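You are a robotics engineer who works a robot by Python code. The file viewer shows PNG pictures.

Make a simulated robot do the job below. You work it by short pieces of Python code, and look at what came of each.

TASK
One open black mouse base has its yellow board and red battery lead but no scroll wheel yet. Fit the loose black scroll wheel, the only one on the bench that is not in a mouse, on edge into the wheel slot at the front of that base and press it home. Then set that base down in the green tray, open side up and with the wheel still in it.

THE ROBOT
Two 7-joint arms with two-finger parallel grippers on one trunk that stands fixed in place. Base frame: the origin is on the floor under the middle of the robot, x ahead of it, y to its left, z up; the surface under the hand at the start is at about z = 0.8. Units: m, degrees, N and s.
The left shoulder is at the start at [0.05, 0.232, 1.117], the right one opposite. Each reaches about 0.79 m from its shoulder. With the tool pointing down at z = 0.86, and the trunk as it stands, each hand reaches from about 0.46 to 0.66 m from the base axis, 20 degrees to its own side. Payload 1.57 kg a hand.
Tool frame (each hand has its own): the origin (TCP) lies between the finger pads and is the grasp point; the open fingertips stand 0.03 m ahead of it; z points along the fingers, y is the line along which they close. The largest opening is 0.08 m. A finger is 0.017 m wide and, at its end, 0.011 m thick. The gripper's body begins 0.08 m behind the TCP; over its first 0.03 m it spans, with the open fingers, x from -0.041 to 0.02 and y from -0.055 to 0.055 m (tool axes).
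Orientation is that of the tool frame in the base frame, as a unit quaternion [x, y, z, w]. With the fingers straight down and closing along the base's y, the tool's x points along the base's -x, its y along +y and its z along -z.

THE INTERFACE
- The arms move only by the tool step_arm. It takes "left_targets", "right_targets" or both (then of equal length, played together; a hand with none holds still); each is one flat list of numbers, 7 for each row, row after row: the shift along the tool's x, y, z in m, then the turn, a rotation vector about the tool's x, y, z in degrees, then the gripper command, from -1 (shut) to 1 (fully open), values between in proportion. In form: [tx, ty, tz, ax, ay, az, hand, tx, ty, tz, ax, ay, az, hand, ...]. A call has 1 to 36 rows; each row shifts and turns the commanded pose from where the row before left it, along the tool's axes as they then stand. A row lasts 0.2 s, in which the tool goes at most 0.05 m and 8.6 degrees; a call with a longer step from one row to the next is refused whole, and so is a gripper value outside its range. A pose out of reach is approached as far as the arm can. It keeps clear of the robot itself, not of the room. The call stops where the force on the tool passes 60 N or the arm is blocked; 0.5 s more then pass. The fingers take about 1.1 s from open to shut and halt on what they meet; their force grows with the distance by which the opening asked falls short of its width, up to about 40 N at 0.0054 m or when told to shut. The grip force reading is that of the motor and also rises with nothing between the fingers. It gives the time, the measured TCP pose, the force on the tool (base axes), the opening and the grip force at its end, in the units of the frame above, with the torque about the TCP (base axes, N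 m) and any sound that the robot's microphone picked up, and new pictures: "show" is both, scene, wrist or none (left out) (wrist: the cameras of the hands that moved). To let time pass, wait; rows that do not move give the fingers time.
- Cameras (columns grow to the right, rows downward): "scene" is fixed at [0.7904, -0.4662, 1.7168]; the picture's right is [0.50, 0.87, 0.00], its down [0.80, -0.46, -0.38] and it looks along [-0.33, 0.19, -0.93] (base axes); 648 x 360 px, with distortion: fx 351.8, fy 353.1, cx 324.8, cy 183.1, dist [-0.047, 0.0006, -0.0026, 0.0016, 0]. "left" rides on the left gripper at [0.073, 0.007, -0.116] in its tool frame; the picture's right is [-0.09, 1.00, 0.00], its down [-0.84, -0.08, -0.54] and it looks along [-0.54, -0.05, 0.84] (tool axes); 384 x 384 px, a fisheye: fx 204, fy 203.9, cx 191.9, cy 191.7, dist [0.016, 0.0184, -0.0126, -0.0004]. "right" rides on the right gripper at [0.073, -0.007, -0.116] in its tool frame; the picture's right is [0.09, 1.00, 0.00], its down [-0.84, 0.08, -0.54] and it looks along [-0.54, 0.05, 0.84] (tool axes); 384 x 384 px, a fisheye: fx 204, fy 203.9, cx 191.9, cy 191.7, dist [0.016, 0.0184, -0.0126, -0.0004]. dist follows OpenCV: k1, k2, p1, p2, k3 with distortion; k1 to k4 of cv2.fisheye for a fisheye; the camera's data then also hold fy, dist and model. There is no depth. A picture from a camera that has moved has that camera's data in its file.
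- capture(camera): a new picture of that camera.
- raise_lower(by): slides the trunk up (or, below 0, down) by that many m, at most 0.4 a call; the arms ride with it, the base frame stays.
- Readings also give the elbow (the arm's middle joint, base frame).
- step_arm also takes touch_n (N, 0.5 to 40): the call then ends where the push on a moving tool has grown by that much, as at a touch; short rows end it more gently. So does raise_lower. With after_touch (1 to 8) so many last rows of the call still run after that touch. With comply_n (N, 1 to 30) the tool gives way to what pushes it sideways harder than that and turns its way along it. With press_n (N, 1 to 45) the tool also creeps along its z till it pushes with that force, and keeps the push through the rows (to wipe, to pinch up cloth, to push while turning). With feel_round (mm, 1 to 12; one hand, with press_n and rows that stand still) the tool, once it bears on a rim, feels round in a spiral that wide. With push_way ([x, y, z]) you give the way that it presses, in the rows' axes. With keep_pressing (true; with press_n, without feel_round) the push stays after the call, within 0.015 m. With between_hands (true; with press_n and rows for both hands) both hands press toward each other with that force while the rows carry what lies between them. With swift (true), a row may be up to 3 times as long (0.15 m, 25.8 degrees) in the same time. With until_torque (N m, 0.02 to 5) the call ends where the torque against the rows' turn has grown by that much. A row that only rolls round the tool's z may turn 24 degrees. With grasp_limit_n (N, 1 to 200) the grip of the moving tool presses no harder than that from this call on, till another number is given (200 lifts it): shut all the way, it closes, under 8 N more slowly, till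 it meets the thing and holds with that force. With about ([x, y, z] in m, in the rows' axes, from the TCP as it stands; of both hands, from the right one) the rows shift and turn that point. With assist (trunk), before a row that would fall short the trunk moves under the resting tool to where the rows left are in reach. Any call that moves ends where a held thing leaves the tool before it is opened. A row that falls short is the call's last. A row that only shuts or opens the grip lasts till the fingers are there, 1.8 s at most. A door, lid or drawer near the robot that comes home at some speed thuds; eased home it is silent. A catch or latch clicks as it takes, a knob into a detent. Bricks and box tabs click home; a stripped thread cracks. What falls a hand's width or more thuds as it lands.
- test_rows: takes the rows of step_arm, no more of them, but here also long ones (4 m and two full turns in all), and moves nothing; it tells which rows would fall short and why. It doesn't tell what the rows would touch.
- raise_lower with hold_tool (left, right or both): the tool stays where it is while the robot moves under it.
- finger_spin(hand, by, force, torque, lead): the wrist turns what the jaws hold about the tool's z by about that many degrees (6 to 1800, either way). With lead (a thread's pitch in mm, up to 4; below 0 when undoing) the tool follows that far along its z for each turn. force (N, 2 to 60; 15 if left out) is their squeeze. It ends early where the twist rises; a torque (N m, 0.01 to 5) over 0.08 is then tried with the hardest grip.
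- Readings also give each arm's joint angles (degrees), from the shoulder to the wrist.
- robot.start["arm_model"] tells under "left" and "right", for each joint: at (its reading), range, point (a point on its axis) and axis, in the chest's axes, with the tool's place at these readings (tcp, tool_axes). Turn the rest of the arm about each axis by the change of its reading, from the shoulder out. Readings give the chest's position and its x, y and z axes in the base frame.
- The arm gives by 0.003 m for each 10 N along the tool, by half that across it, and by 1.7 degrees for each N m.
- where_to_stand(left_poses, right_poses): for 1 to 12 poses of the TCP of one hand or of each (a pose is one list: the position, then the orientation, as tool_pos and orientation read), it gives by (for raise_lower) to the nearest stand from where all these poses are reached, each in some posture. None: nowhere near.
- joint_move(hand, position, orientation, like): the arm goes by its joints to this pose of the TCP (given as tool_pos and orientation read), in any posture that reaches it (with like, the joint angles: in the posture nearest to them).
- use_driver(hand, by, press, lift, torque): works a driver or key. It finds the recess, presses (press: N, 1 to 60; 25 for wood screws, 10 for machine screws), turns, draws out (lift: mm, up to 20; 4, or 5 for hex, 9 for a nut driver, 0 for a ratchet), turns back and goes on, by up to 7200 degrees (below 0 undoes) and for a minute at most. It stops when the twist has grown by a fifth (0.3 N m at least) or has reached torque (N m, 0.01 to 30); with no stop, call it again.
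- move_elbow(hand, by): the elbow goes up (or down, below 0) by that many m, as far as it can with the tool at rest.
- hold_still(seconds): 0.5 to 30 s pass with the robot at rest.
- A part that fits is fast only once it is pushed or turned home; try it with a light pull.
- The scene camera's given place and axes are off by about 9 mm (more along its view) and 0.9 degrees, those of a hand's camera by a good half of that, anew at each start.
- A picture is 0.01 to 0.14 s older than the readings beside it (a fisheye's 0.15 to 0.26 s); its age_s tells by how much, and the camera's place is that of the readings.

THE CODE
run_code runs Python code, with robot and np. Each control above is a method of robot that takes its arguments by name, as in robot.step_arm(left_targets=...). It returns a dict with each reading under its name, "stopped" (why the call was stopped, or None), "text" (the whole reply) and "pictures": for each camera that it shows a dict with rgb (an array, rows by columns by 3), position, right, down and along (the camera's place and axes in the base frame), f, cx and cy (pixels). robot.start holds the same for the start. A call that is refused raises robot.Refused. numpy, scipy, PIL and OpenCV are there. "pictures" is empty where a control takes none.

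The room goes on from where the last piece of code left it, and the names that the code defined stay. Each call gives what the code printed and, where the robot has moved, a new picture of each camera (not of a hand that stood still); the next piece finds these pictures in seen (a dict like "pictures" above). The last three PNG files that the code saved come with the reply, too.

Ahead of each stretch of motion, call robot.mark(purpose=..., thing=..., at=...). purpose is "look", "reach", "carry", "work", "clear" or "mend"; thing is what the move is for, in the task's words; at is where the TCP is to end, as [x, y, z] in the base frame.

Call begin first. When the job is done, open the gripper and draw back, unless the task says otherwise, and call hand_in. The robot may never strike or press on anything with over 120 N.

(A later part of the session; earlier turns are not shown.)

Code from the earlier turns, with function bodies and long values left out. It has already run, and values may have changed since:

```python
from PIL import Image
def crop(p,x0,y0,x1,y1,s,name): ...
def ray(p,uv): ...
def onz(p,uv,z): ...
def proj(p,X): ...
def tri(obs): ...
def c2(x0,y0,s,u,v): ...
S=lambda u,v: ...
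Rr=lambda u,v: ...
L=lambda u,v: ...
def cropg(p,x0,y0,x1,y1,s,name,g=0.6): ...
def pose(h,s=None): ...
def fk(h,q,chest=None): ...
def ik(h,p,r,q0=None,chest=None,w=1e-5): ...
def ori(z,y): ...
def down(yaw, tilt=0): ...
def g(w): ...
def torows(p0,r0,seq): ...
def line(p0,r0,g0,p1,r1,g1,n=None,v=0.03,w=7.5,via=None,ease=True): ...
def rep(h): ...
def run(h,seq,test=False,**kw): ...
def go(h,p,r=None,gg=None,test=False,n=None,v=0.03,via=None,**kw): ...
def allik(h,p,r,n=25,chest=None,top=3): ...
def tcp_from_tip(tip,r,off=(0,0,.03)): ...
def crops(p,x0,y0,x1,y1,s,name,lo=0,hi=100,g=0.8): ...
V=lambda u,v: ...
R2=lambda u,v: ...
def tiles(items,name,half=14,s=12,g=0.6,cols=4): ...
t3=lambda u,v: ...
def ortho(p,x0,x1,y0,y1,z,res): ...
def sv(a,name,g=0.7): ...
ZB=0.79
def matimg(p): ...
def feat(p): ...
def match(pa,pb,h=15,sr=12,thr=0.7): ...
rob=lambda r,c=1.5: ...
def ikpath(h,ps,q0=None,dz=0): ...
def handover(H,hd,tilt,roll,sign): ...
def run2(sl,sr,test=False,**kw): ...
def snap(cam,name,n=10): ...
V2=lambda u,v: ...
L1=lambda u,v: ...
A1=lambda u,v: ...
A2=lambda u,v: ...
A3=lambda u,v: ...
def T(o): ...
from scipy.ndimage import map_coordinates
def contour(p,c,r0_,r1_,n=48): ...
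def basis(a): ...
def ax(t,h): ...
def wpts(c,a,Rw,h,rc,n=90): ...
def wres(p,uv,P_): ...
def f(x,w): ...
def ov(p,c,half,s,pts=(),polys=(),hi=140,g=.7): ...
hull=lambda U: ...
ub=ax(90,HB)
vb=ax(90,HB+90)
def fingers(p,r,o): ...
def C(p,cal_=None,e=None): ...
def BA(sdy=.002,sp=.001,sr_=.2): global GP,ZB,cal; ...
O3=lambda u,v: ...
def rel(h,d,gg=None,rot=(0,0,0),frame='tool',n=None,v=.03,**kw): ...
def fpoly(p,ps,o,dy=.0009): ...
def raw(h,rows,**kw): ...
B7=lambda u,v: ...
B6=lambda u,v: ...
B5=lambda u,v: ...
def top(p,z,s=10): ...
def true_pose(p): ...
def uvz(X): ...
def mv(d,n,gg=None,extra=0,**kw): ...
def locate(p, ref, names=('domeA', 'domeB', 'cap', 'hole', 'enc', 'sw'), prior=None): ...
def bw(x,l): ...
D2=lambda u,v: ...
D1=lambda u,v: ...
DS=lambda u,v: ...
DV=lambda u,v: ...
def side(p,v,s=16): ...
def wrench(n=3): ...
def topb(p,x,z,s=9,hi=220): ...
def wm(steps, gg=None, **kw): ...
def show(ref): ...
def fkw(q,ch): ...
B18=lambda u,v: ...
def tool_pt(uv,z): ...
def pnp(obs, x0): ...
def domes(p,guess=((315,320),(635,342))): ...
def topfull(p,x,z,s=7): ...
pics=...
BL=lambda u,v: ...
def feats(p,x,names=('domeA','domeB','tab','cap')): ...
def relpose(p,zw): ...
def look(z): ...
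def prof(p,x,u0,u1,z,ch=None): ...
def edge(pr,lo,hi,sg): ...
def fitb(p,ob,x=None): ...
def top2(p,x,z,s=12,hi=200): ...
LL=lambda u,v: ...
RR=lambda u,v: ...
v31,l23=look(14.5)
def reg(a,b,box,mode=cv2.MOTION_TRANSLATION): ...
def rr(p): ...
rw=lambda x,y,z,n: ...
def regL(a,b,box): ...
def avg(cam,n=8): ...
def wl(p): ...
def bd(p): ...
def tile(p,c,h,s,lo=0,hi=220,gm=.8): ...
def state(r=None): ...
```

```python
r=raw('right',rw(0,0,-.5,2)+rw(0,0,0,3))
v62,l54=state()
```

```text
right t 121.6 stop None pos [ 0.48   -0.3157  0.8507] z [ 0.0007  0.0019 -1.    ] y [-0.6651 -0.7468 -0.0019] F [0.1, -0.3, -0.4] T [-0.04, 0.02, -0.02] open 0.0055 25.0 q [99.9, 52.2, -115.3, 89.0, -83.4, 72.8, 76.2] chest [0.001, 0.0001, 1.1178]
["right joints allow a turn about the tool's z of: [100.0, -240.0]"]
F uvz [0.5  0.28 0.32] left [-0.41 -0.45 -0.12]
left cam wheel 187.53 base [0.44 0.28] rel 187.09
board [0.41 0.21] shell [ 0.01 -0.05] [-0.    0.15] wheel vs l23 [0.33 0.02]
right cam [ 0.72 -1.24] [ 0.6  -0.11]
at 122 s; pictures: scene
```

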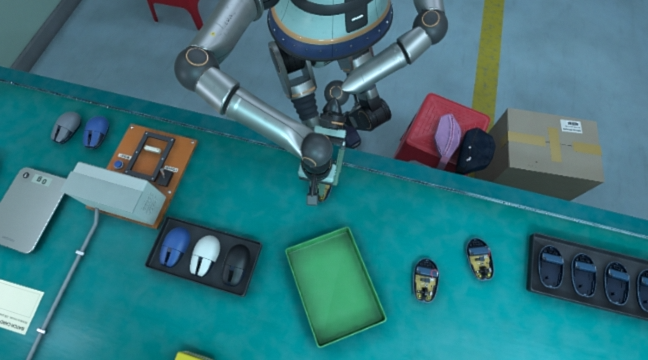

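```python
def blob(p,c,h=3):
    a=np.asarray(p['rgb'],float)[...,1];x0,y0=int(round(c[0])),int(round(c[1]))
    for it in range(3):
        w=a[y0-h:y0+h+1,x0-h:x0+h+1];w=np.clip(w-(w.max()*.72),0,None);yy,xx=np.mgrid[y0-h:y0+h+1,x0-h:x0+h+1]
        c=np.array([(w*xx).sum(),(w*yy).sum()])/w.sum();x0,y0=int(round(c[0])),int(round(c[1]))
    return c
def edge(p,y,xa,xb_,sg):
    a=np.asarray(p['rgb'],float)[...,:2].mean(-1);us=np.arange(xa,xb_,.05);I=map_coordinates(a,[np.full(us.size,y),us],order=3);return us[(sg*np.gradient(I)).argmax()]
for nm,dx in (('v28',-4),('v31',0),('v38',-3),('v45',-2),('v56',.5),('v57',-2.8),('v62',.6)):
    p=globals()[nm];q=C(p);P,Rr=p['pose'];zt=ZB+(P[2]-0.8505)
    A=blob(p,(183+dx,150.6));B=blob(p,(209.6+dx,152.8))
    Al,Bl=[Rr.inv().apply(onz(q,x,zt+.012)-P)*1e3 for x in (A,B)]
    e1=np.array([Rr.inv().apply(onz(q,(edge(p,y,188.5+dx,194.5+dx,-1),y),zt+.0055)-P)*1e3 for y in range(147,157)])
    e2=np.array([Rr.inv().apply(onz(q,(edge(p,y,201+dx,207+dx,1),y),zt+.0055)-P)*1e3 for y in range(147,157)])
    print(nm,'switches',Al[:2].round(2),Bl[:2].round(2),'yaw',round(np.degrees(np.arctan2(Bl[0]-Al[0],Bl[1]-Al[1])),2),'mid y',round((Al[1]+Bl[1])/2,2),'notch y',e1[:,1].mean().round(2),e2[:,1].mean().round(2),'mid',((e1[:,1].mean()+e2[:,1].mean())/2).round(2),'at x',e1[:,0].mean().round(1),'slopes',np.degrees([np.polyfit(e[:,0],-e[:,1],1)[0] for e in (e1,e2)]).round(1))
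Image.fromarray(np.hstack([tile(p,(196,165),34,8) for p in (v31,v62)])).save('a.png')
```

```text
v28 switches [ 10.06 -15.71] [10.73  7.12] yaw 1.67 mid y -4.29 notch y -8.78 4.1 mid -2.34 at x 8.2 slopes [ 2.7 24.9]
v31 switches [  9.73 -12.69] [10.86  9.67] yaw 2.91 mid y -1.51 notch y -5.76 6.25 mid 0.24 at x 7.9 slopes [-0.9 13.9]
v38 switches [  9.59 -16.02] [10.7   6.42] yaw 2.84 mid y -4.8 notch y -9.42 3.18 mid -3.12 at x 7.6 slopes [ 3.7 13.8]
v45 switches [  8.61 -15.57] [9.18 7.23] yaw 1.42 mid y -4.17 notch y -8.94 2.95 mid -2.99 at x 6.7 slopes [3.9 2.9]
v56 switches [ 10.75 -11.4 ] [10.76 11.47] yaw 0.03 mid y 0.04 notch y -4.23 8.2 mid 1.99 at x 8.3 slopes [ 1.4 18.5]
v57 switches [ 10.28 -14.88] [10.45  7.48] yaw 0.43 mid y -3.7 notch y -8.29 3.76 mid -2.26 at x 7.3 slopes [3.4 7.1]
v62 switches [ 11.43 -11.76] [11.16 11.29] yaw -0.67 mid y -0.24 notch y -4.51 7.63 mid 1.56 at x 8.6 slopes [3.7 6.6]
at 122 s; pictures: a.png
```

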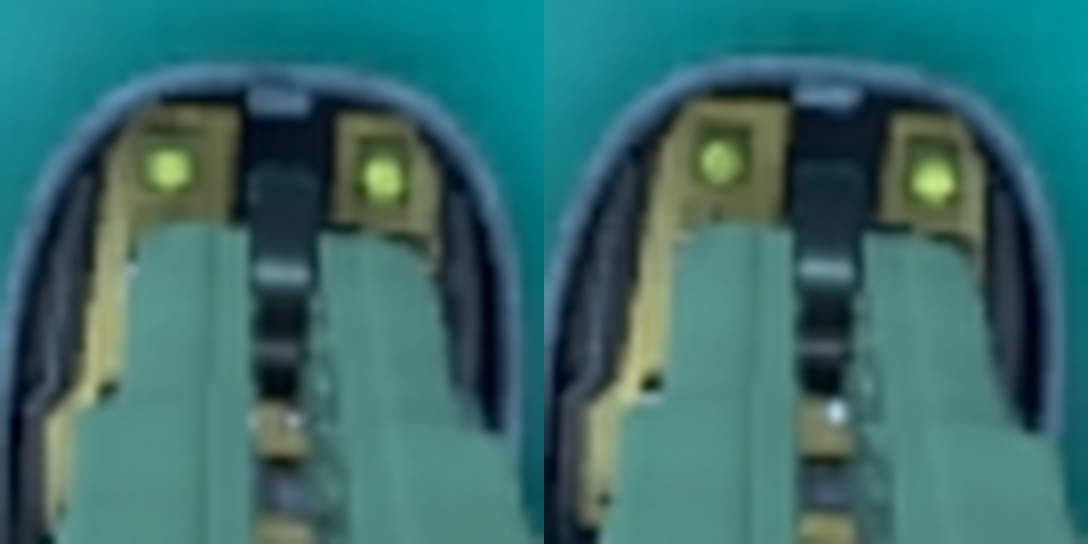

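```python
r=raw('right',rw(.3,1.1,0,2)+rw(0,0,0,3))
v63,l55=state()
```

```text
right t 122.7 stop None pos [ 0.4796 -0.3172  0.8492] z [ 0. -0. -1.] y [-0.6651 -0.7468  0.    ] F [0.4, 0.3, -0.3] T [0.0, -0.03, 0.01] open 0.0055 24.9 q [99.9, 52.4, -115.3, 89.1, -83.4, 72.9, 76.0] chest [0.001, 0.0001, 1.1178]
["right joints allow a turn about the tool's z of: [100.0, -240.0]"]
F uvz [ 0.12  0.11 -0.12] left [0.11 0.05 0.05]
left cam wheel 189.35 base [0.51 0.25] rel 188.84
board [0.33 0.24] shell [ 0.01 -0.05] [0.01 0.16] wheel vs l23 [ 2.14 -0.15]
right cam [-1.12 -1.3 ] [-1.07 -0.37]
at 123 s; pictures: scene
```

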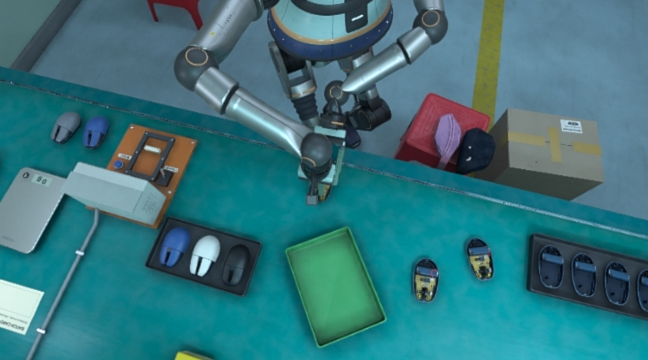

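```python
robot.mark(purpose='work',thing='scroll wheel',at=[0.4796,-0.3172,0.8490])
r=raw('right',rw(0,0,1.0,1)+rw(0,.7,3.6,4)+rw(0,0,0,3))
v64,l56=state()
```

```text
right t 124.4 stop None pos [ 0.4799 -0.3172  0.8489] z [ 0.0026  0.0012 -1.    ] y [-0.6651 -0.7468 -0.0026] F [-1.6, 0.1, 6.9] T [0.03, 0.02, 0.0] open 0.0055 24.9 q [99.8, 52.5, -115.2, 89.0, -83.5, 72.7, 75.9] chest [0.0006, 0.0004, 1.1179]
["right joints allow a turn about the tool's z of: [100.0, -240.0]", 'heard: snap']
F uvz [-1.2  -0.65  7.64] left [ 1.08  0.53 -0.09]
left cam wheel 189.25 base [0.12 0.03] rel 189.13
board [-0.14  0.05] shell [ 0.02 -0.04] [ 0.01 -0.  ] wheel vs l23 [ 1.83 -0.33]
right cam [-1.36 -0.99] [-1.35 -0.17]
at 124 s; pictures: scene
```

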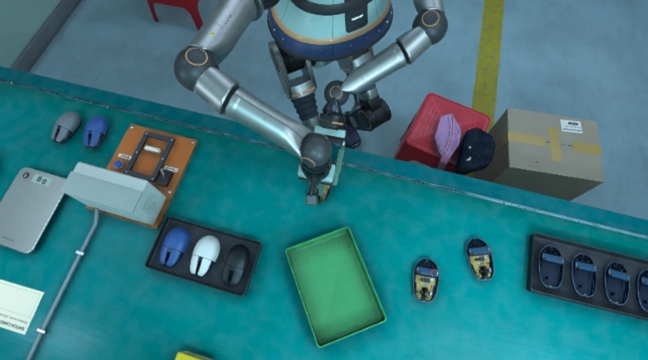

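```python
r=raw('right',rw(0,-.2,-3.2,4)+rw(0,-.7,0,2)+rw(0,0,0,3))
v65,l57=state()
```

```text
right t 126.3 stop None pos [ 0.48   -0.3171  0.8491] z [ 0.0007  0.0019 -1.    ] y [-0.6651 -0.7468 -0.0019] F [-0.9, -0.4, 2.7] T [-0.03, 0.02, -0.01] open 0.0055 24.8 q [99.8, 52.3, -115.1, 89.0, -83.5, 72.9, 76.0] chest [0.0009, 0.0002, 1.1178]
["right joints allow a turn about the tool's z of: [100.0, -240.0]"]
F uvz [-0.25 -0.51  2.45] left [-0.09  0.3   0.35]
left cam wheel 189.25 base [0.09 0.03] rel 189.16
board [-0.14  0.06] shell [ 0.01 -0.04] [ 0.01 -0.01] wheel vs l23 [ 1.78 -0.36]
right cam [-1.39 -0.96] [-1.43 -0.24]
at 126 s; pictures: scene
```

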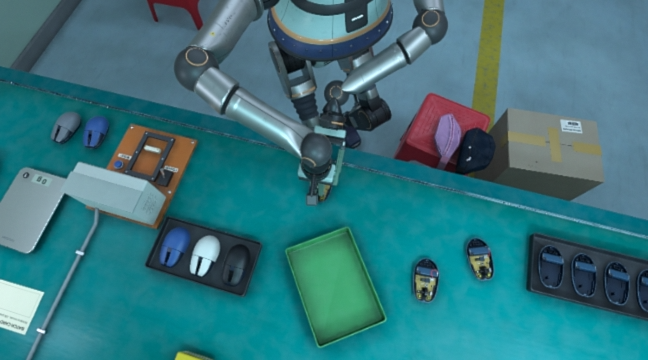

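```python
r=raw('right',rw(0,-.45,-.6,2)+rw(0,0,0,3))
v66,l58=state()
```

```text
right t 127.4 stop None pos [ 0.48   -0.3171  0.8491] z [ 0.0007  0.0019 -1.    ] y [-0.6651 -0.7468 -0.0019] F [-0.1, -1.7, 2.3] T [-0.03, -0.01, 0.0] open 0.0055 24.6 q [99.8, 52.3, -115.1, 89.0, -83.5, 72.9, 76.0] chest [0.0009, 0.0002, 1.1178]
["right joints allow a turn about the tool's z of: [100.0, -240.0]"]
F uvz [ 0.1  -0.72  2.39] left [0.27 0.96 0.26]
left cam wheel 189.28 base [0.09 0.06] rel 189.19
board [-0.14  0.06] shell [ 0.02 -0.03] [ 0.01 -0.03] wheel vs l23 [ 1.77 -0.37]
right cam [-1.4  -0.95] [-1.43 -0.25]
at 127 s; pictures: scene
```

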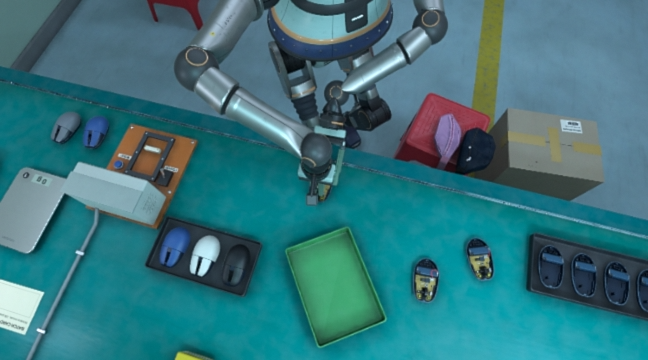

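```python
r=raw('right',rw(0,0,-.7,2)+rw(0,0,0,3))
v67,l59=state()
```

```text
right t 128.5 stop None pos [ 0.4799 -0.3156  0.8504] z [ 0. -0. -1.] y [-0.6651 -0.7468  0.    ] F [-0.8, -0.3, 0.1] T [-0.02, 0.0, 0.0] open 0.0055 24.3 q [99.8, 52.2, -115.1, 88.9, -83.4, 72.9, 76.1] chest [0.001, 0.0001, 1.1178]
["right joints allow a turn about the tool's z of: [100.0, -240.0]"]
F uvz [ 0.08 -0.37  0.49] left [ 0.19  0.31 -0.12]
left cam wheel 187.88 base [ 0.07 -0.  ] rel 187.81
board [-0.15  0.01] shell [ 0.01 -0.04] [ 0.01 -0.  ] wheel vs l23 [ 0.65 -0.18]
right cam [-0.11 -1.24] [-0.19 -0.35]
at 129 s; pictures: scene
```

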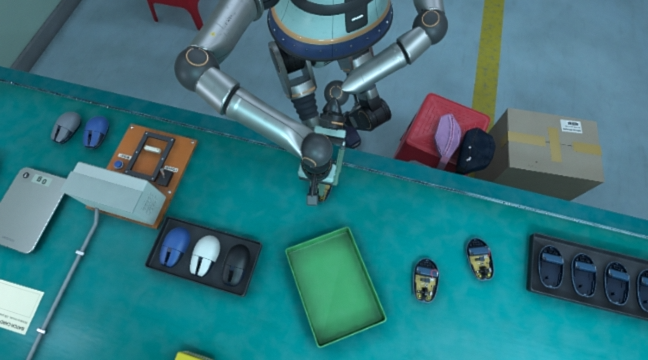

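```python
robot.mark(purpose='clear',thing='scroll wheel',at=[0.4799,-0.3156,0.8504])
r=raw('right',[[0,0,0,0,0,0,g(0.015)]])
print(r['text'])
v68,l60=pics();wl(l60);bd(l60)
Image.fromarray(np.vstack([np.hstack([tile(p,(188,125),26,12) for p in (l59,l60)]),np.hstack([tile(p,(196,165),26,12) for p in (v67,v68)])])).save('a.png')
```

```text
right t 129.1 stop None pos [ 0.4799 -0.3155  0.8504] z [ 0. -0. -1.] y [-0.6651 -0.7468  0.    ] F [-0.6, -0.1, 0.4] T [-0.02, 0.01, 0.02] open 0.0145 0.1 q [99.8, 52.2, -115.1, 88.9, -83.4, 72.9, 76.1] chest [0.001, 0.0001, 1.1178]
["right joints allow a turn about the tool's z of: [100.0, -240.0]"]
clock: 129.1
left_tool_pos: [0.4349, -0.2757, 0.8247]
left_orientation: [0.818, -0.31, 0.454, 0.171]
left_contact_force: [-0.5, -0.3, -0.2]
left_mean force: [-0.32, -0.04, 0.03]
left_wrist_torque: [-0.02, 0.0, -0.03]
left_opening: 0.0631
left_finger_force: 15.6
left_joint angles: [73.6, -20.8, -111.6, 69.7, -163.7, 49.3, 89.0]
left_elbow: [0.306, 0.1097, 1.0332]
right_tool_pos: [0.4799, -0.3155, 0.8504]
right_orientation: [0.935, -0.356, 0.0, 0.0]
right_contact_force: [-0.6, -0.1, 0.4]
right_mean force: [0.06, 0.25, 0.16]
right_wrist_torque: [-0.02, 0.01, 0.02]
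right_opening: 0.0145
right_finger_force: 0.1
right_joint angles: [99.8, 52.2, -115.1, 88.9, -83.4, 72.9, 76.1]
right_elbow: [0.2444, -0.4515, 1.1425]
right joints allow a turn about the tool's z of: [100.0, -240.0]
trunk travel left (down, up): [-0.286, 0.157]
chest position: [0.001, 0.0001, 1.1178]
chest axes: [[1.0, 0.0, 0.0], [0.0, 1.0, 0.0], [0.0, 0.0, 1.0]]
left cam wheel 187.88 base [0.11 0.08] rel 187.77
board [-0.21  0.02] shell [ 0.   -0.04] [ 0.01 -0.  ] wheel vs l23 [ 1.14 -0.14]
at 129 s; pictures: scene, right, a.png
```

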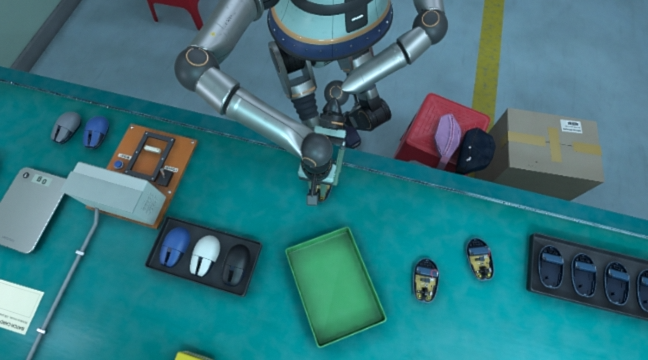

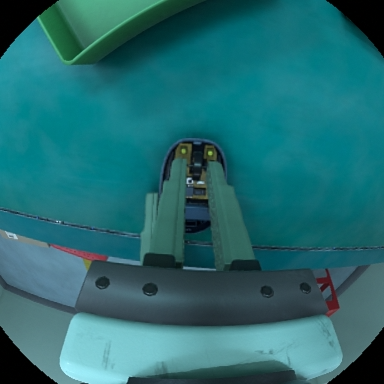

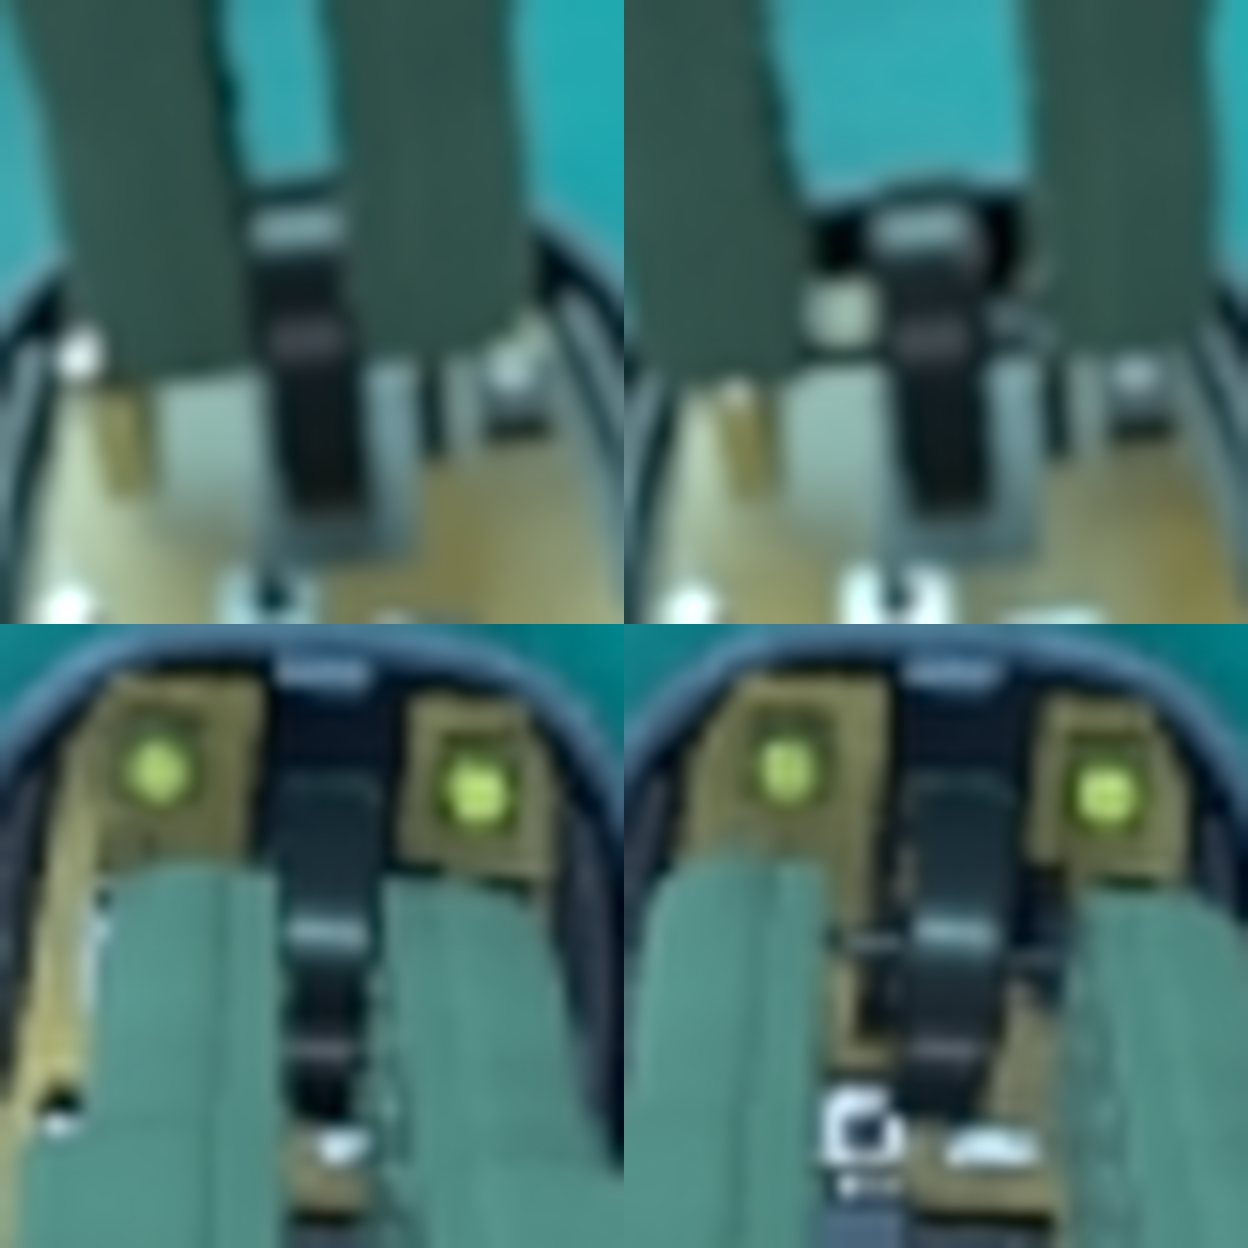

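```python
def cx(p,y0,y1,xa,xb_):
    a=np.asarray(p['rgb'],float).mean(-1);us=np.arange(xa,xb_,.02);I=np.mean([map_coordinates(a,[np.full(us.size,y),us],order=3) for y in range(y0,y1)],0);return us[I.argmin()]
for i in [18,19,21,22,23,24,25,27,31,32,33,37,38,43,44,45,46,47,48,50,51,52,53,54,55,56,59,60]:
    p=globals()['l%d'%i]
    print(i,'fork x',round(cx(p,132,136,195,201),2),'mid switch',regL(l23,p,(201,128,210,138)),'cap',regL(l23,p,(163,144,174,157)),'enc',regL(l23,p,(167,134,177,143)),'chip',regL(l23,p,(174,164,207,183)),'shellR',regL(l23,p,(211,128,222,150)),'shellL',regL(l23,p,(150,128,162,150)))
```

```text
18 fork x 197.54 mid switch [-0.11 -0.18] cap [ 0.04 -0.1 ] enc [-0.19 -0.28] chip [ 0.01 -0.03] shellR [ 0.04 -0.13] shellL [ 0.04 -0.34]
19 fork x 197.5 mid switch [-0.07 -0.13] cap [ 0.04 -0.11] enc [-0.09  0.22] chip [0.02 0.01] shellR [ 0.01 -0.11] shellL [ 0.04 -0.32]
21 fork x 197.52 mid switch [ 0.15 -0.08] cap [ 0.03 -0.09] enc [-0.01 -0.03] chip [ 0.01 -0.  ] shellR [0.1  0.08] shellL [ 0.04 -0.35]
22 fork x 197.44 mid switch [-0.04 -0.18] cap [ 0.05 -0.09] enc [ 0.01 -0.03] chip [-0.02 -0.04] shellR [0.04 0.01] shellL [ 0.04 -0.35]
23 fork x 197.42 mid switch [-0. -0.] cap [-0.  0.] enc [-0. -0.] chip [ 0. -0.] shellR [0. 0.] shellL [-0.  0.]
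24 fork x 197.5 mid switch [-0.39 -1.62] cap [-0.37 -0.82] enc [-0.44 -1.47] chip [-0.73 -0.35] shellR [-0.03 -0.45] shellL [-0.03 -0.7 ]
25 fork x 197.6 mid switch [ 0.8  -1.45] cap [ 0.45 -1.65] enc [ 0.64 -1.5 ] chip [ 0.21 -1.23] shellR [-0.05 -0.38] shellL [ 0.01 -0.37]
27 fork x 197.62 mid switch [ 0.36 -0.24] cap [ 0.51 -0.11] enc [ 0.39 -0.23] chip [0.41 0.03] shellR [ 0.05 -0.11] shellL [ 0.06 -0.37]
31 fork x 197.62 mid switch [ 0.52 -0.  ] cap [ 0.53 -0.1 ] enc [ 0.59 -0.08] chip [0.48 0.04] shellR [0.08 0.02] shellL [ 0.05 -0.33]
32 fork x 197.5 mid switch [0.02 0.08] cap [-0.07 -0.14] enc [0.04 0.03] chip [-0.53  0.03] shellR [0.03 0.02] shellL [-0.01  0.11]
33 fork x 197.56 mid switch [ 0.19 -0.03] cap [ 0.01 -0.21] enc [ 0.25 -0.21] chip [-0.35  0.01] shellR [0.11 0.11] shellL [-0.01  0.04]
37 fork x 197.56 mid switch [ 0.16 -0.09] cap [ 0.01 -0.15] enc [ 0.1 -0.1] chip [-0.09  0.04] shellR [0.1  0.11] shellL [ 0.02 -0.13]
38 fork x 197.52 mid switch [ 0.17 -0.09] cap [ 0.02 -0.16] enc [ 0.18 -0.06] chip [-0.09  0.06] shellR [0.11 0.11] shellL [ 0.03 -0.17]
43 fork x 197.14 mid switch [-0.44 -0.45] cap [-0.42  0.06] enc [-0.84 -0.12] chip [-0.72 -0.25] shellR [ 0.04 -0.05] shellL [ 0.03 -0.33]
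44 fork x 197.3 mid switch [-0.46 -0.58] cap [-0.34 -0.06] enc [-0.69 -0.15] chip [-0.74 -0.37] shellR [ 0.04 -0.05] shellL [ 0.04 -0.33]
45 fork x 197.5 mid switch [-0.6  -0.32] cap [-0.24 -0.  ] enc [-0.48  0.12] chip [-0.64 -0.06] shellR [ 0.04 -0.05] shellL [ 0.04 -0.4 ]
46 fork x 197.34 mid switch [-1.06 -1.04] cap [-0.67  0.17] enc [-0.86  0.1 ] chip [-1.04 -0.26] shellR [-0.07 -0.2 ] shellL [ 0.03 -0.42]
47 fork x 197.5 mid switch [-0.   -0.09] cap [ 0.04 -0.09] enc [-0.01  0.03] chip [ 0.05 -0.05] shellR [ 0.02 -0.13] shellL [ 0.05 -0.37]
48 fork x 197.48 mid switch [-0.06 -0.04] cap [0.03 0.18] enc [0.01 0.17] chip [0.03 0.04] shellR [0.03 0.04] shellL [0.01 0.11]
50 fork x 197.4 mid switch [ 0.17 -0.06] cap [ 0.04 -0.08] enc [-0.01 -0.  ] chip [0.03 0.02] shellR [0.06 0.04] shellL [ 0.04 -0.3 ]
51 fork x 197.46 mid switch [-0.19 -0.08] cap [-0.12 -0.07] enc [-0.01  0.23] chip [-0.17 -0.1 ] shellR [ 0.03 -0.04] shellL [-0.01  0.02]
52 fork x 197.48 mid switch [-0.1   0.06] cap [-0.03 -0.08] enc [-0.04  0.12] chip [-0.14 -0.06] shellR [ 0.05 -0.03] shellL [ 0.02 -0.14]
53 fork x 197.54 mid switch [0.23 0.13] cap [0.21 0.33] enc [0.22 0.24] chip [0.25 0.18] shellR [0.06 0.01] shellL [-0.   -0.02]
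54 fork x 197.6 mid switch [0.49 0.24] cap [0.62 0.26] enc [0.58 0.29] chip [0.47 0.2 ] shellR [ 0.04 -0.  ] shellL [-0.01  0.02]
55 fork x 197.62 mid switch [0.7  0.28] cap [0.59 0.12] enc [0.62 0.19] chip [0.38 0.23] shellR [0.06 0.12] shellL [-0.01  0.09]
56 fork x 197.52 mid switch [0.15 0.  ] cap [ 0.01 -0.14] enc [0.06 0.01] chip [-0.07  0.04] shellR [0.09 0.1 ] shellL [ 0.01 -0.05]
59 fork x 197.5 mid switch [ 0.1  -0.01] cap [ 0.01 -0.15] enc [0.05 0.01] chip [-0.09  0.02] shellR [0.07 0.03] shellL [ 0.01 -0.08]
60 fork x 197.52 mid switch [0.24 0.39] cap [-0.07 -0.08] enc [-0.15 -0.02] chip [-0.18  0.02] shellR [-0.14 -0.25] shellL [ 0.01 -0.08]
at 129 s; pictures: none, as the robot has not moved
```

```python
robot.mark(purpose='work',thing='scroll wheel',at=list(np.round(pose('right')[0]+0.0065*vb,4)))
ro=lambda x,y,z,n,w=0.015:[[x/1e3/n,y/1e3/n,z/1e3/n,0,0,0,g(w)]]*n
def board(p): print('  cap',regL(l23,p,(163,144,174,157)),'chip',regL(l23,p,(174,164,207,183)))
r=raw('right',ro(0,-3.6,0,2)+ro(0,-1.4,0,3)+ro(0,0,0,3))
v69,l61=state();board(l61)
Image.fromarray(np.vstack([np.hstack([tile(p,(188,125),26,12) for p in (l60,l61)]),np.hstack([tile(p,(196,165),26,12) for p in (v68,v69)])])).save('a.png')
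```

```text
right t 130.8 stop None pos [ 0.4836 -0.3129  0.8492] z [ 0. -0. -1.] y [-0.6651 -0.7468  0.    ] F [0.0, -0.5, -0.9] T [-0.03, -0.01, 0.0] open 0.0145 0.0 q [99.5, 51.3, -114.9, 88.1, -83.2, 72.9, 76.1] chest [0.001, 0.0001, 1.1178]
["right joints allow a turn about the tool's z of: [100.0, -240.0]"]
F uvz [-0.27  0.09 -0.04] left [ 0.08  0.13 -0.02]
left cam wheel 186.95 base [0.36 0.08] rel 186.59
board [-0.23  0.03] shell [-0.01 -0.02] [-0.13  0.42] wheel vs l23 [ 0.36 -0.11]
right cam [ 5.06 -0.44] [5.13 0.36]
  cap [ 0.01 -0.06] chip [-0.21  0.01]
at 131 s; pictures: scene, right, a.png
```

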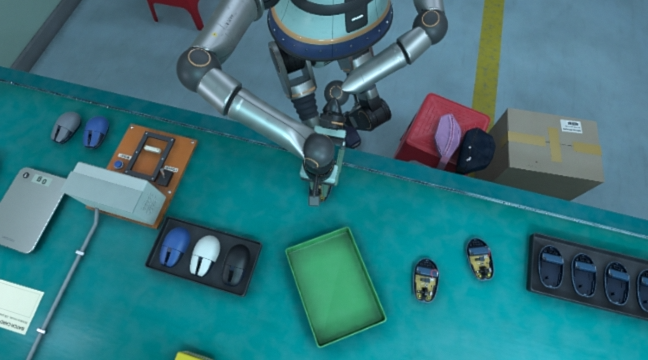

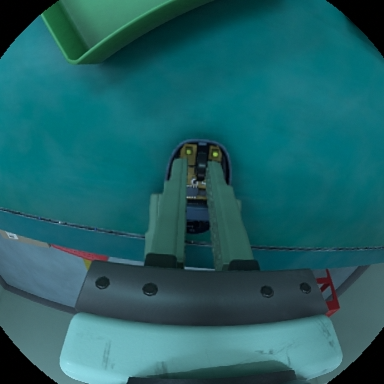

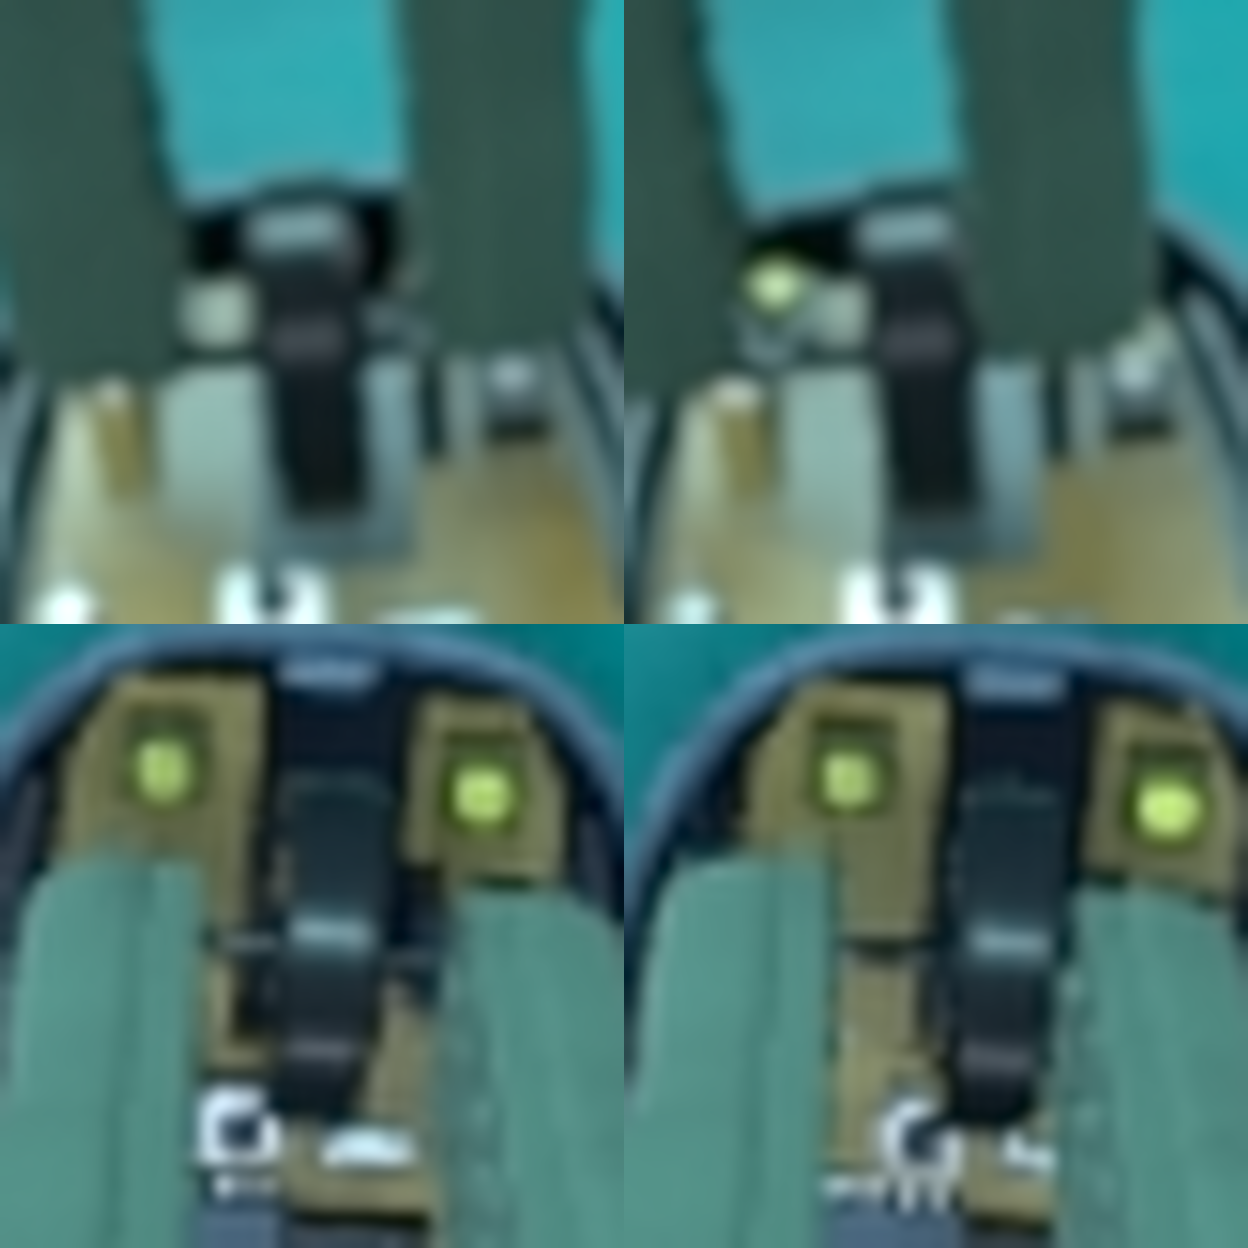

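```python
r=raw('right',ro(0,-1.2,0,4)+ro(0,0,0,3))
v70,l62=state();board(l62)
```

```text
right t 132.3 stop None pos [ 0.4834 -0.3128  0.8501] z [ 0. -0. -1.] y [-0.6651 -0.7468  0.    ] F [-0.9, -0.8, -0.1] T [-0.02, 0.01, 0.0] open 0.0151 0.5 q [99.5, 51.2, -114.9, 88.0, -83.2, 73.0, 76.2] chest [0.001, 0.0001, 1.1178]
["right joints allow a turn about the tool's z of: [90.0, -240.0]"]
F uvz [ 0.13 -0.53  0.07] left [-0.28  0.38 -0.22]
left cam wheel 186.88 base [0.39 0.12] rel 186.49
board [-0.24  0.01] shell [-0.01 -0.02] [-0.15  0.53] wheel vs l23 [ 0.21 -0.37]
right cam [ 5.5  -0.24] [5.51 0.61]
  cap [ 0.02 -0.05] chip [-0.22 -0.01]
at 132 s; pictures: scene
```

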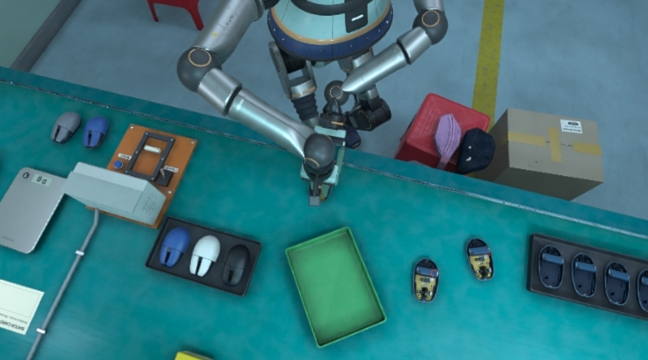

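```python
r=raw('right',ro(0,-1.2,0,4)+ro(0,0,0,3))
v71,l63=state();board(l63)
Image.fromarray(np.vstack([np.hstack([tile(p,(188,125),26,10) for p in (l61,l62,l63)]),np.hstack([tile(p,(200,165),26,10) for p in (v69,v70,v71)])])).save('a.png')
```

```text
right t 133.8 stop None pos [ 0.4845 -0.3122  0.8498] z [-0.0007 -0.0019 -1.    ] y [-0.6656 -0.7463  0.0019] F [-1.1, -2.1, 0.1] T [-0.07, 0.01, 0.03] open 0.0147 1.0 q [99.4, 50.9, -114.8, 87.8, -83.2, 73.0, 76.3] chest [0.001, 0.0001, 1.1178]
["right joints allow a turn about the tool's z of: [90.0, -240.0]"]
F uvz [ 0.7  -2.    0.13] left [-0.78  2.5  -0.32]
left cam wheel 186.8 base [0.41 0.11] rel 186.39
board [-0.25 -0.01] shell [-0.02  0.02] [-0.17  0.61] wheel vs l23 [ 0.04 -0.38]
right cam [ 5.54 -0.24] [5.58 0.46]
  cap [ 0.07 -0.02] chip [-0.22 -0.03]
at 134 s; pictures: scene, a.png
```

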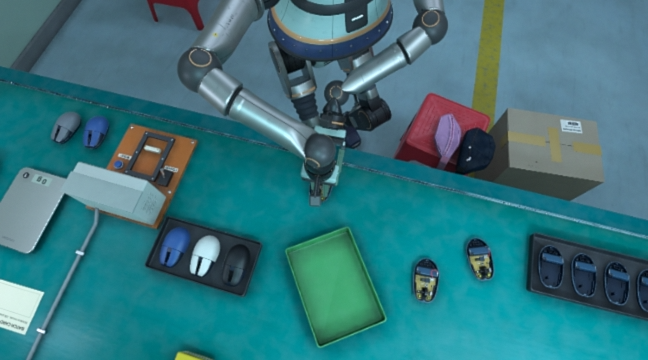

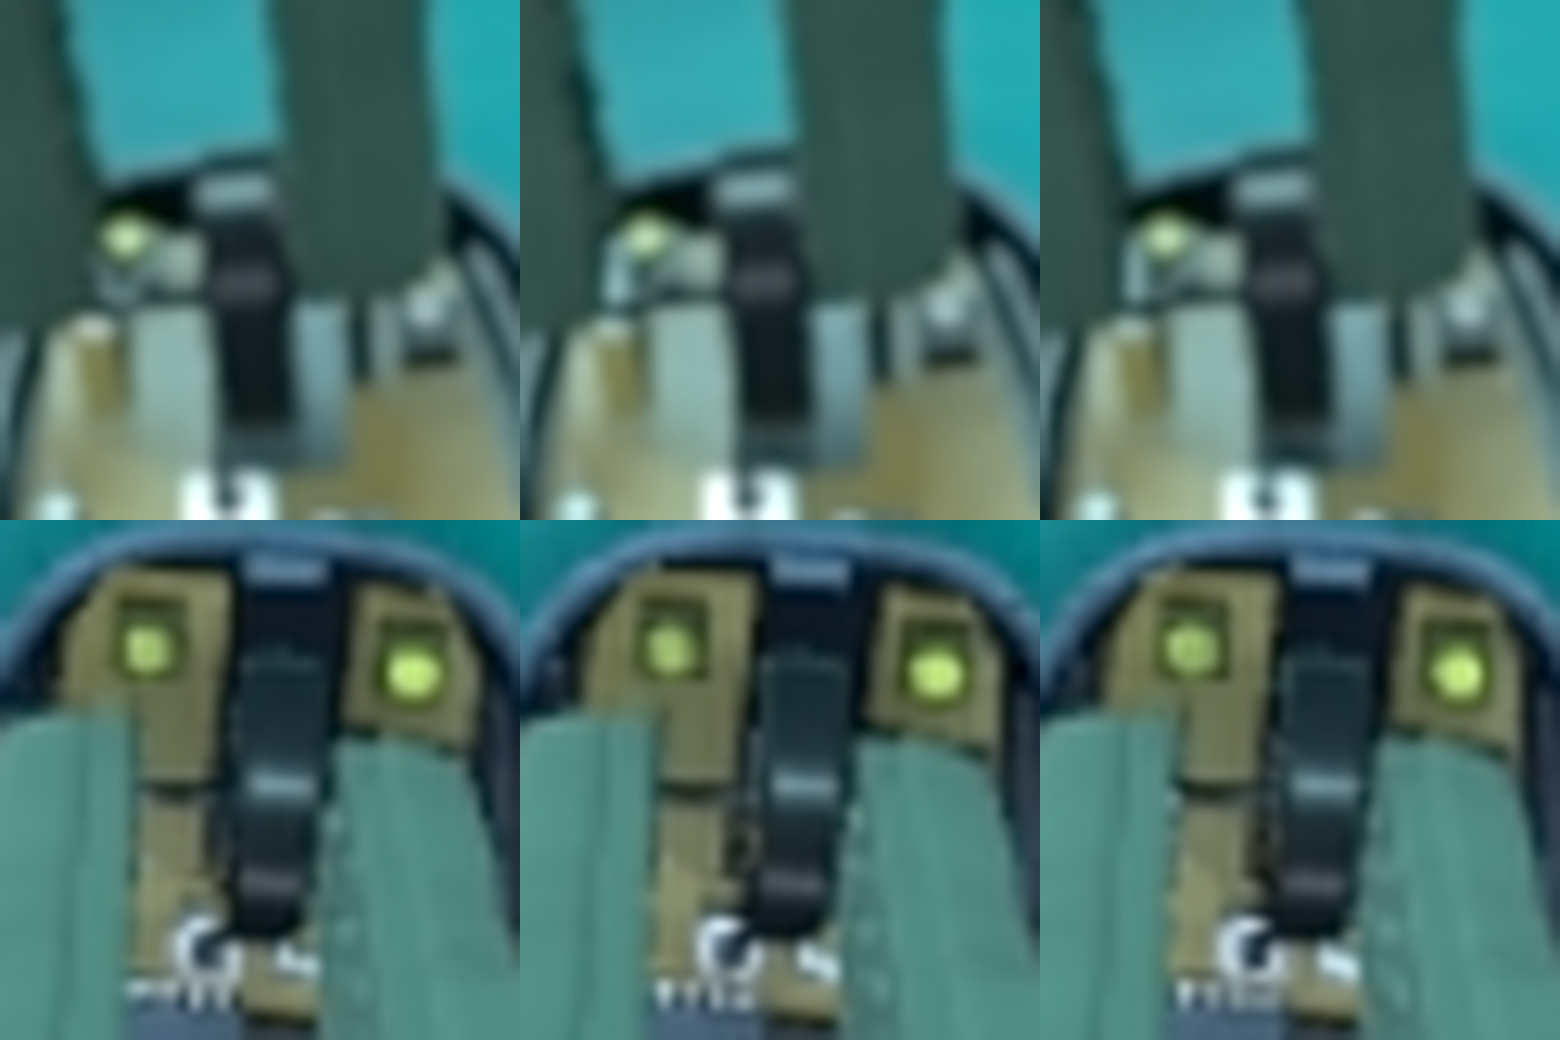

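```python
r=raw('right',ro(0,-0.9,0,3)+ro(0,0,0,3))
v72,l64=state();board(l64)
```

```text
right t 135.1 stop None pos [ 0.4842 -0.31    0.8512] z [-0.0007 -0.0019 -1.    ] y [-0.6656 -0.7463  0.0019] F [-1.1, -1.6, 1.4] T [-0.06, 0.03, 0.04] open 0.0147 1.0 q [99.4, 50.8, -114.8, 87.7, -83.1, 73.1, 76.3] chest [0.001, 0.0001, 1.1178]
["right joints allow a turn about the tool's z of: [90.0, -240.0]", 'heard: pop']
F uvz [ 0.08 -2.03  0.7 ] left [-0.53  2.2   0.32]
left cam wheel 185.43 base [ 0.13 -0.29] rel 185.3
board [-0.88 -0.44] shell [-0.01 -0.  ] [-0.19  0.94] wheel vs l23 [-1.69 -0.73]
right cam [ 6.48 -0.34] [6.46 0.17]
  cap [-0.55  0.28] chip [-0.97 -0.43]
at 135 s; pictures: scene
```

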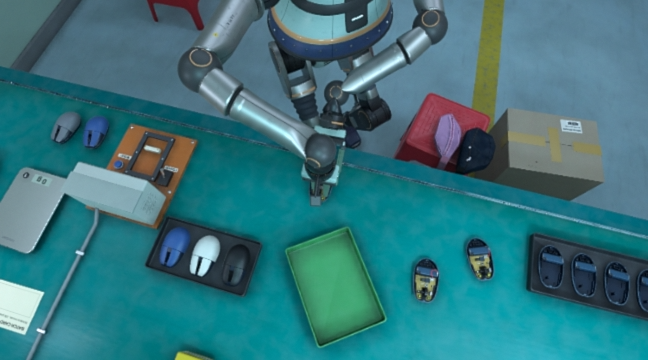

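```python
P,Rr=v68['pose'];print('axle in tool at v68',Rr.inv().apply(onz(C(v68),(197.6,166.2),ZB+.0145)-P)*1e3)
P,Rr=v72['pose'];print('axle in tool at v72',Rr.inv().apply(onz(C(v72),(202,166.9),ZB+.0145)-P)*1e3)
robot.mark(purpose='mend',thing='scroll wheel',at=list(np.round(pose('right')[0]-0.006*vb+[0,0,.009],4)))
r=raw('right',ro(0,1.6,0,2)+ro(0,2.0,0,1)+ro(0,2.4,-2.5,1)+ro(0,1.3,-6.5,2))
v73,l65=pics();wl(l65);bd(l65);board(l65)
Image.fromarray(np.vstack([np.hstack([tile(p,(188,125),26,10) for p in (l64,l65)]),np.hstack([tile(p,(200,165),26,10) for p in (v72,v73)])])).save('a.png')
```

```text
axle in tool at v68 [ 0.1862  1.7391 37.2106]
axle in tool at v72 [ 0.6264  5.127  38.0207]
right t 136.7 stop None pos [ 0.4804 -0.3162  0.8598] z [ 0. -0. -1.] y [-0.6656 -0.7463  0.    ] F [0.2, 0.0, -0.8] T [0.0, 0.01, 0.02] open 0.0144 0.0 q [100.6, 52.3, -114.5, 89.2, -83.1, 74.2, 76.2] chest [0.001, 0.0001, 1.1178]
["right joints allow a turn about the tool's z of: [100.0, -240.0]"]
left cam wheel 185.9 base [-0.13  0.3 ] rel 186.03
board [-0.39  0.22] shell [0. 0.] [-0.01  0.01] wheel vs l23 [-0.63 -0.18]
  cap [-0.31  0.47] chip [-0.4   0.22]
at 137 s; pictures: scene, right, a.png
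```

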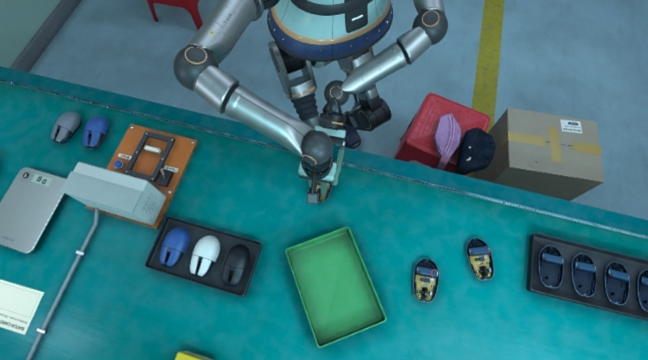

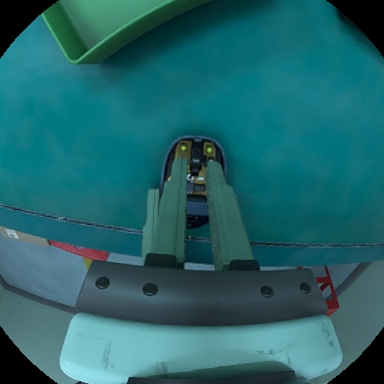

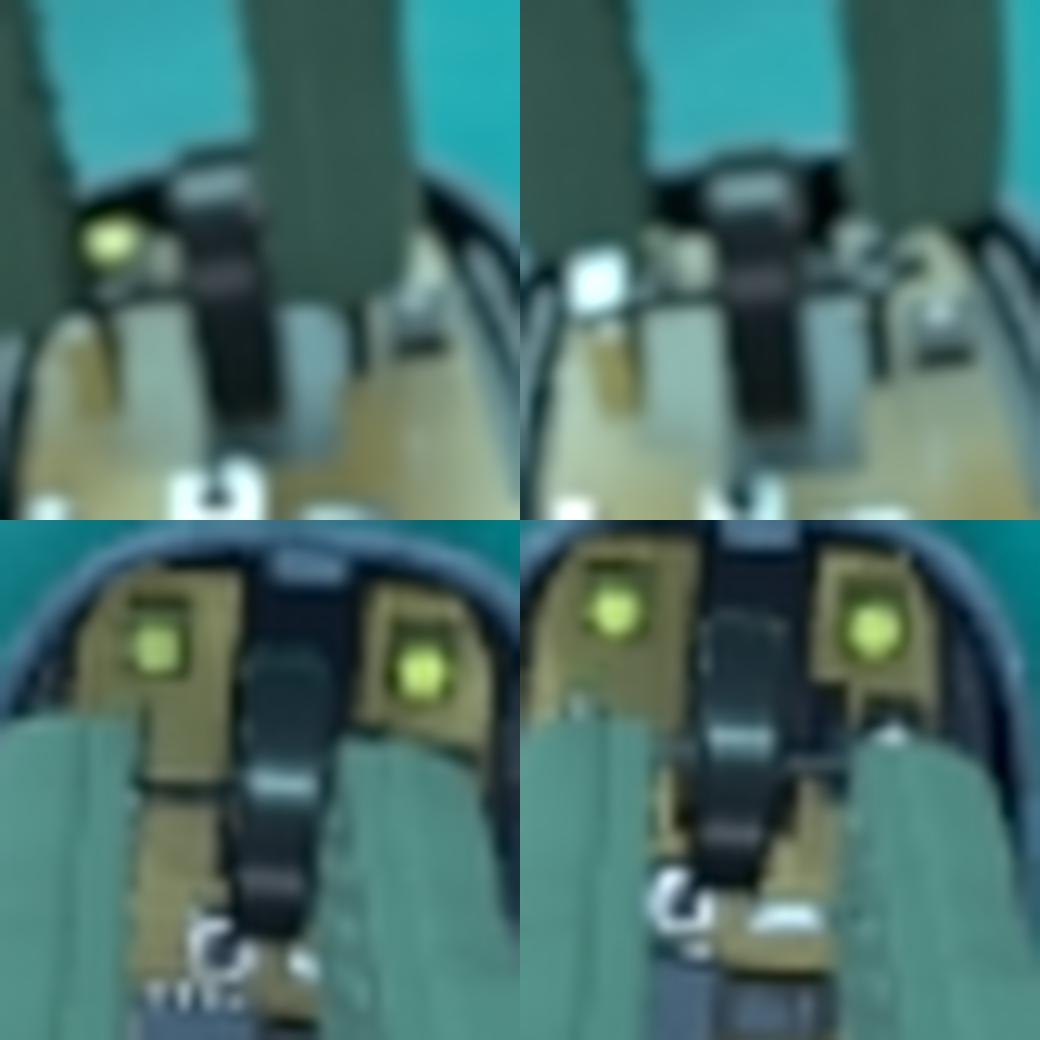

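```python
robot.mark(purpose='work',thing='scroll wheel',at=list(np.round(pose('right')[0]-0.005*ub+[0,0,-.004],4)))
r=raw('right',rw(-5,0,0,3))
r=raw('right',rw(0,0,7,7),touch_n=2.0)
v74,l66=pics();wl(l66);bd(l66);board(l66)
Image.fromarray(np.vstack([np.hstack([tile(p,(188,125),26,10) for p in (l65,l66)]),np.hstack([tile(p,(200,160),26,10) for p in (v73,v74)])])).save('a.png')
```

```text
right t 137.6 stop None pos [ 0.4758 -0.3117  0.8611] z [ 0. -0. -1.] y [-0.6656 -0.7463  0.    ] F [-0.2, -0.1, 0.2] T [-0.04, -0.01, 0.03] open 0.0 0.0 q [100.7, 52.6, -114.5, 90.4, -83.4, 74.2, 77.2] chest [0.001, 0.0001, 1.1178]
["right joints allow a turn about the tool's z of: [90.0, -250.0]"]
right t 139.0 stop stopped in row 4 (right hand): the force on the tool changed by as much as was asked; the commanded pose now lies on the row's line, as far along as the tool got pos [ 0.4763 -0.3107  0.8583] z [ 0. -0. -1.] y [-0.6656 -0.7463  0.    ] F [-0.3, 0.4, 1.5] T [0.0, -0.02, 0.02] open 0.0 0.1 q [100.4, 52.5, -114.5, 90.3, -83.5, 74.0, 77.1] chest [0.001, 0.0001, 1.1178]
["right joints allow a turn about the tool's z of: [90.0, -250.0]", "stopped in row 4 (right hand): the force on the tool changed by as much as was asked; the commanded pose now lies on the row's line, as far along as the tool got"]
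left cam wheel 185.93 base [-0.13  0.26] rel 186.06
board [-0.47  0.2 ] shell [-0.01 -0.04] [-0.01  0.03] wheel vs l23 [ 2.65 -2.13]
  cap [-0.31  0.47] chip [-0.4   0.17]
at 139 s; pictures: scene, right, a.png
```

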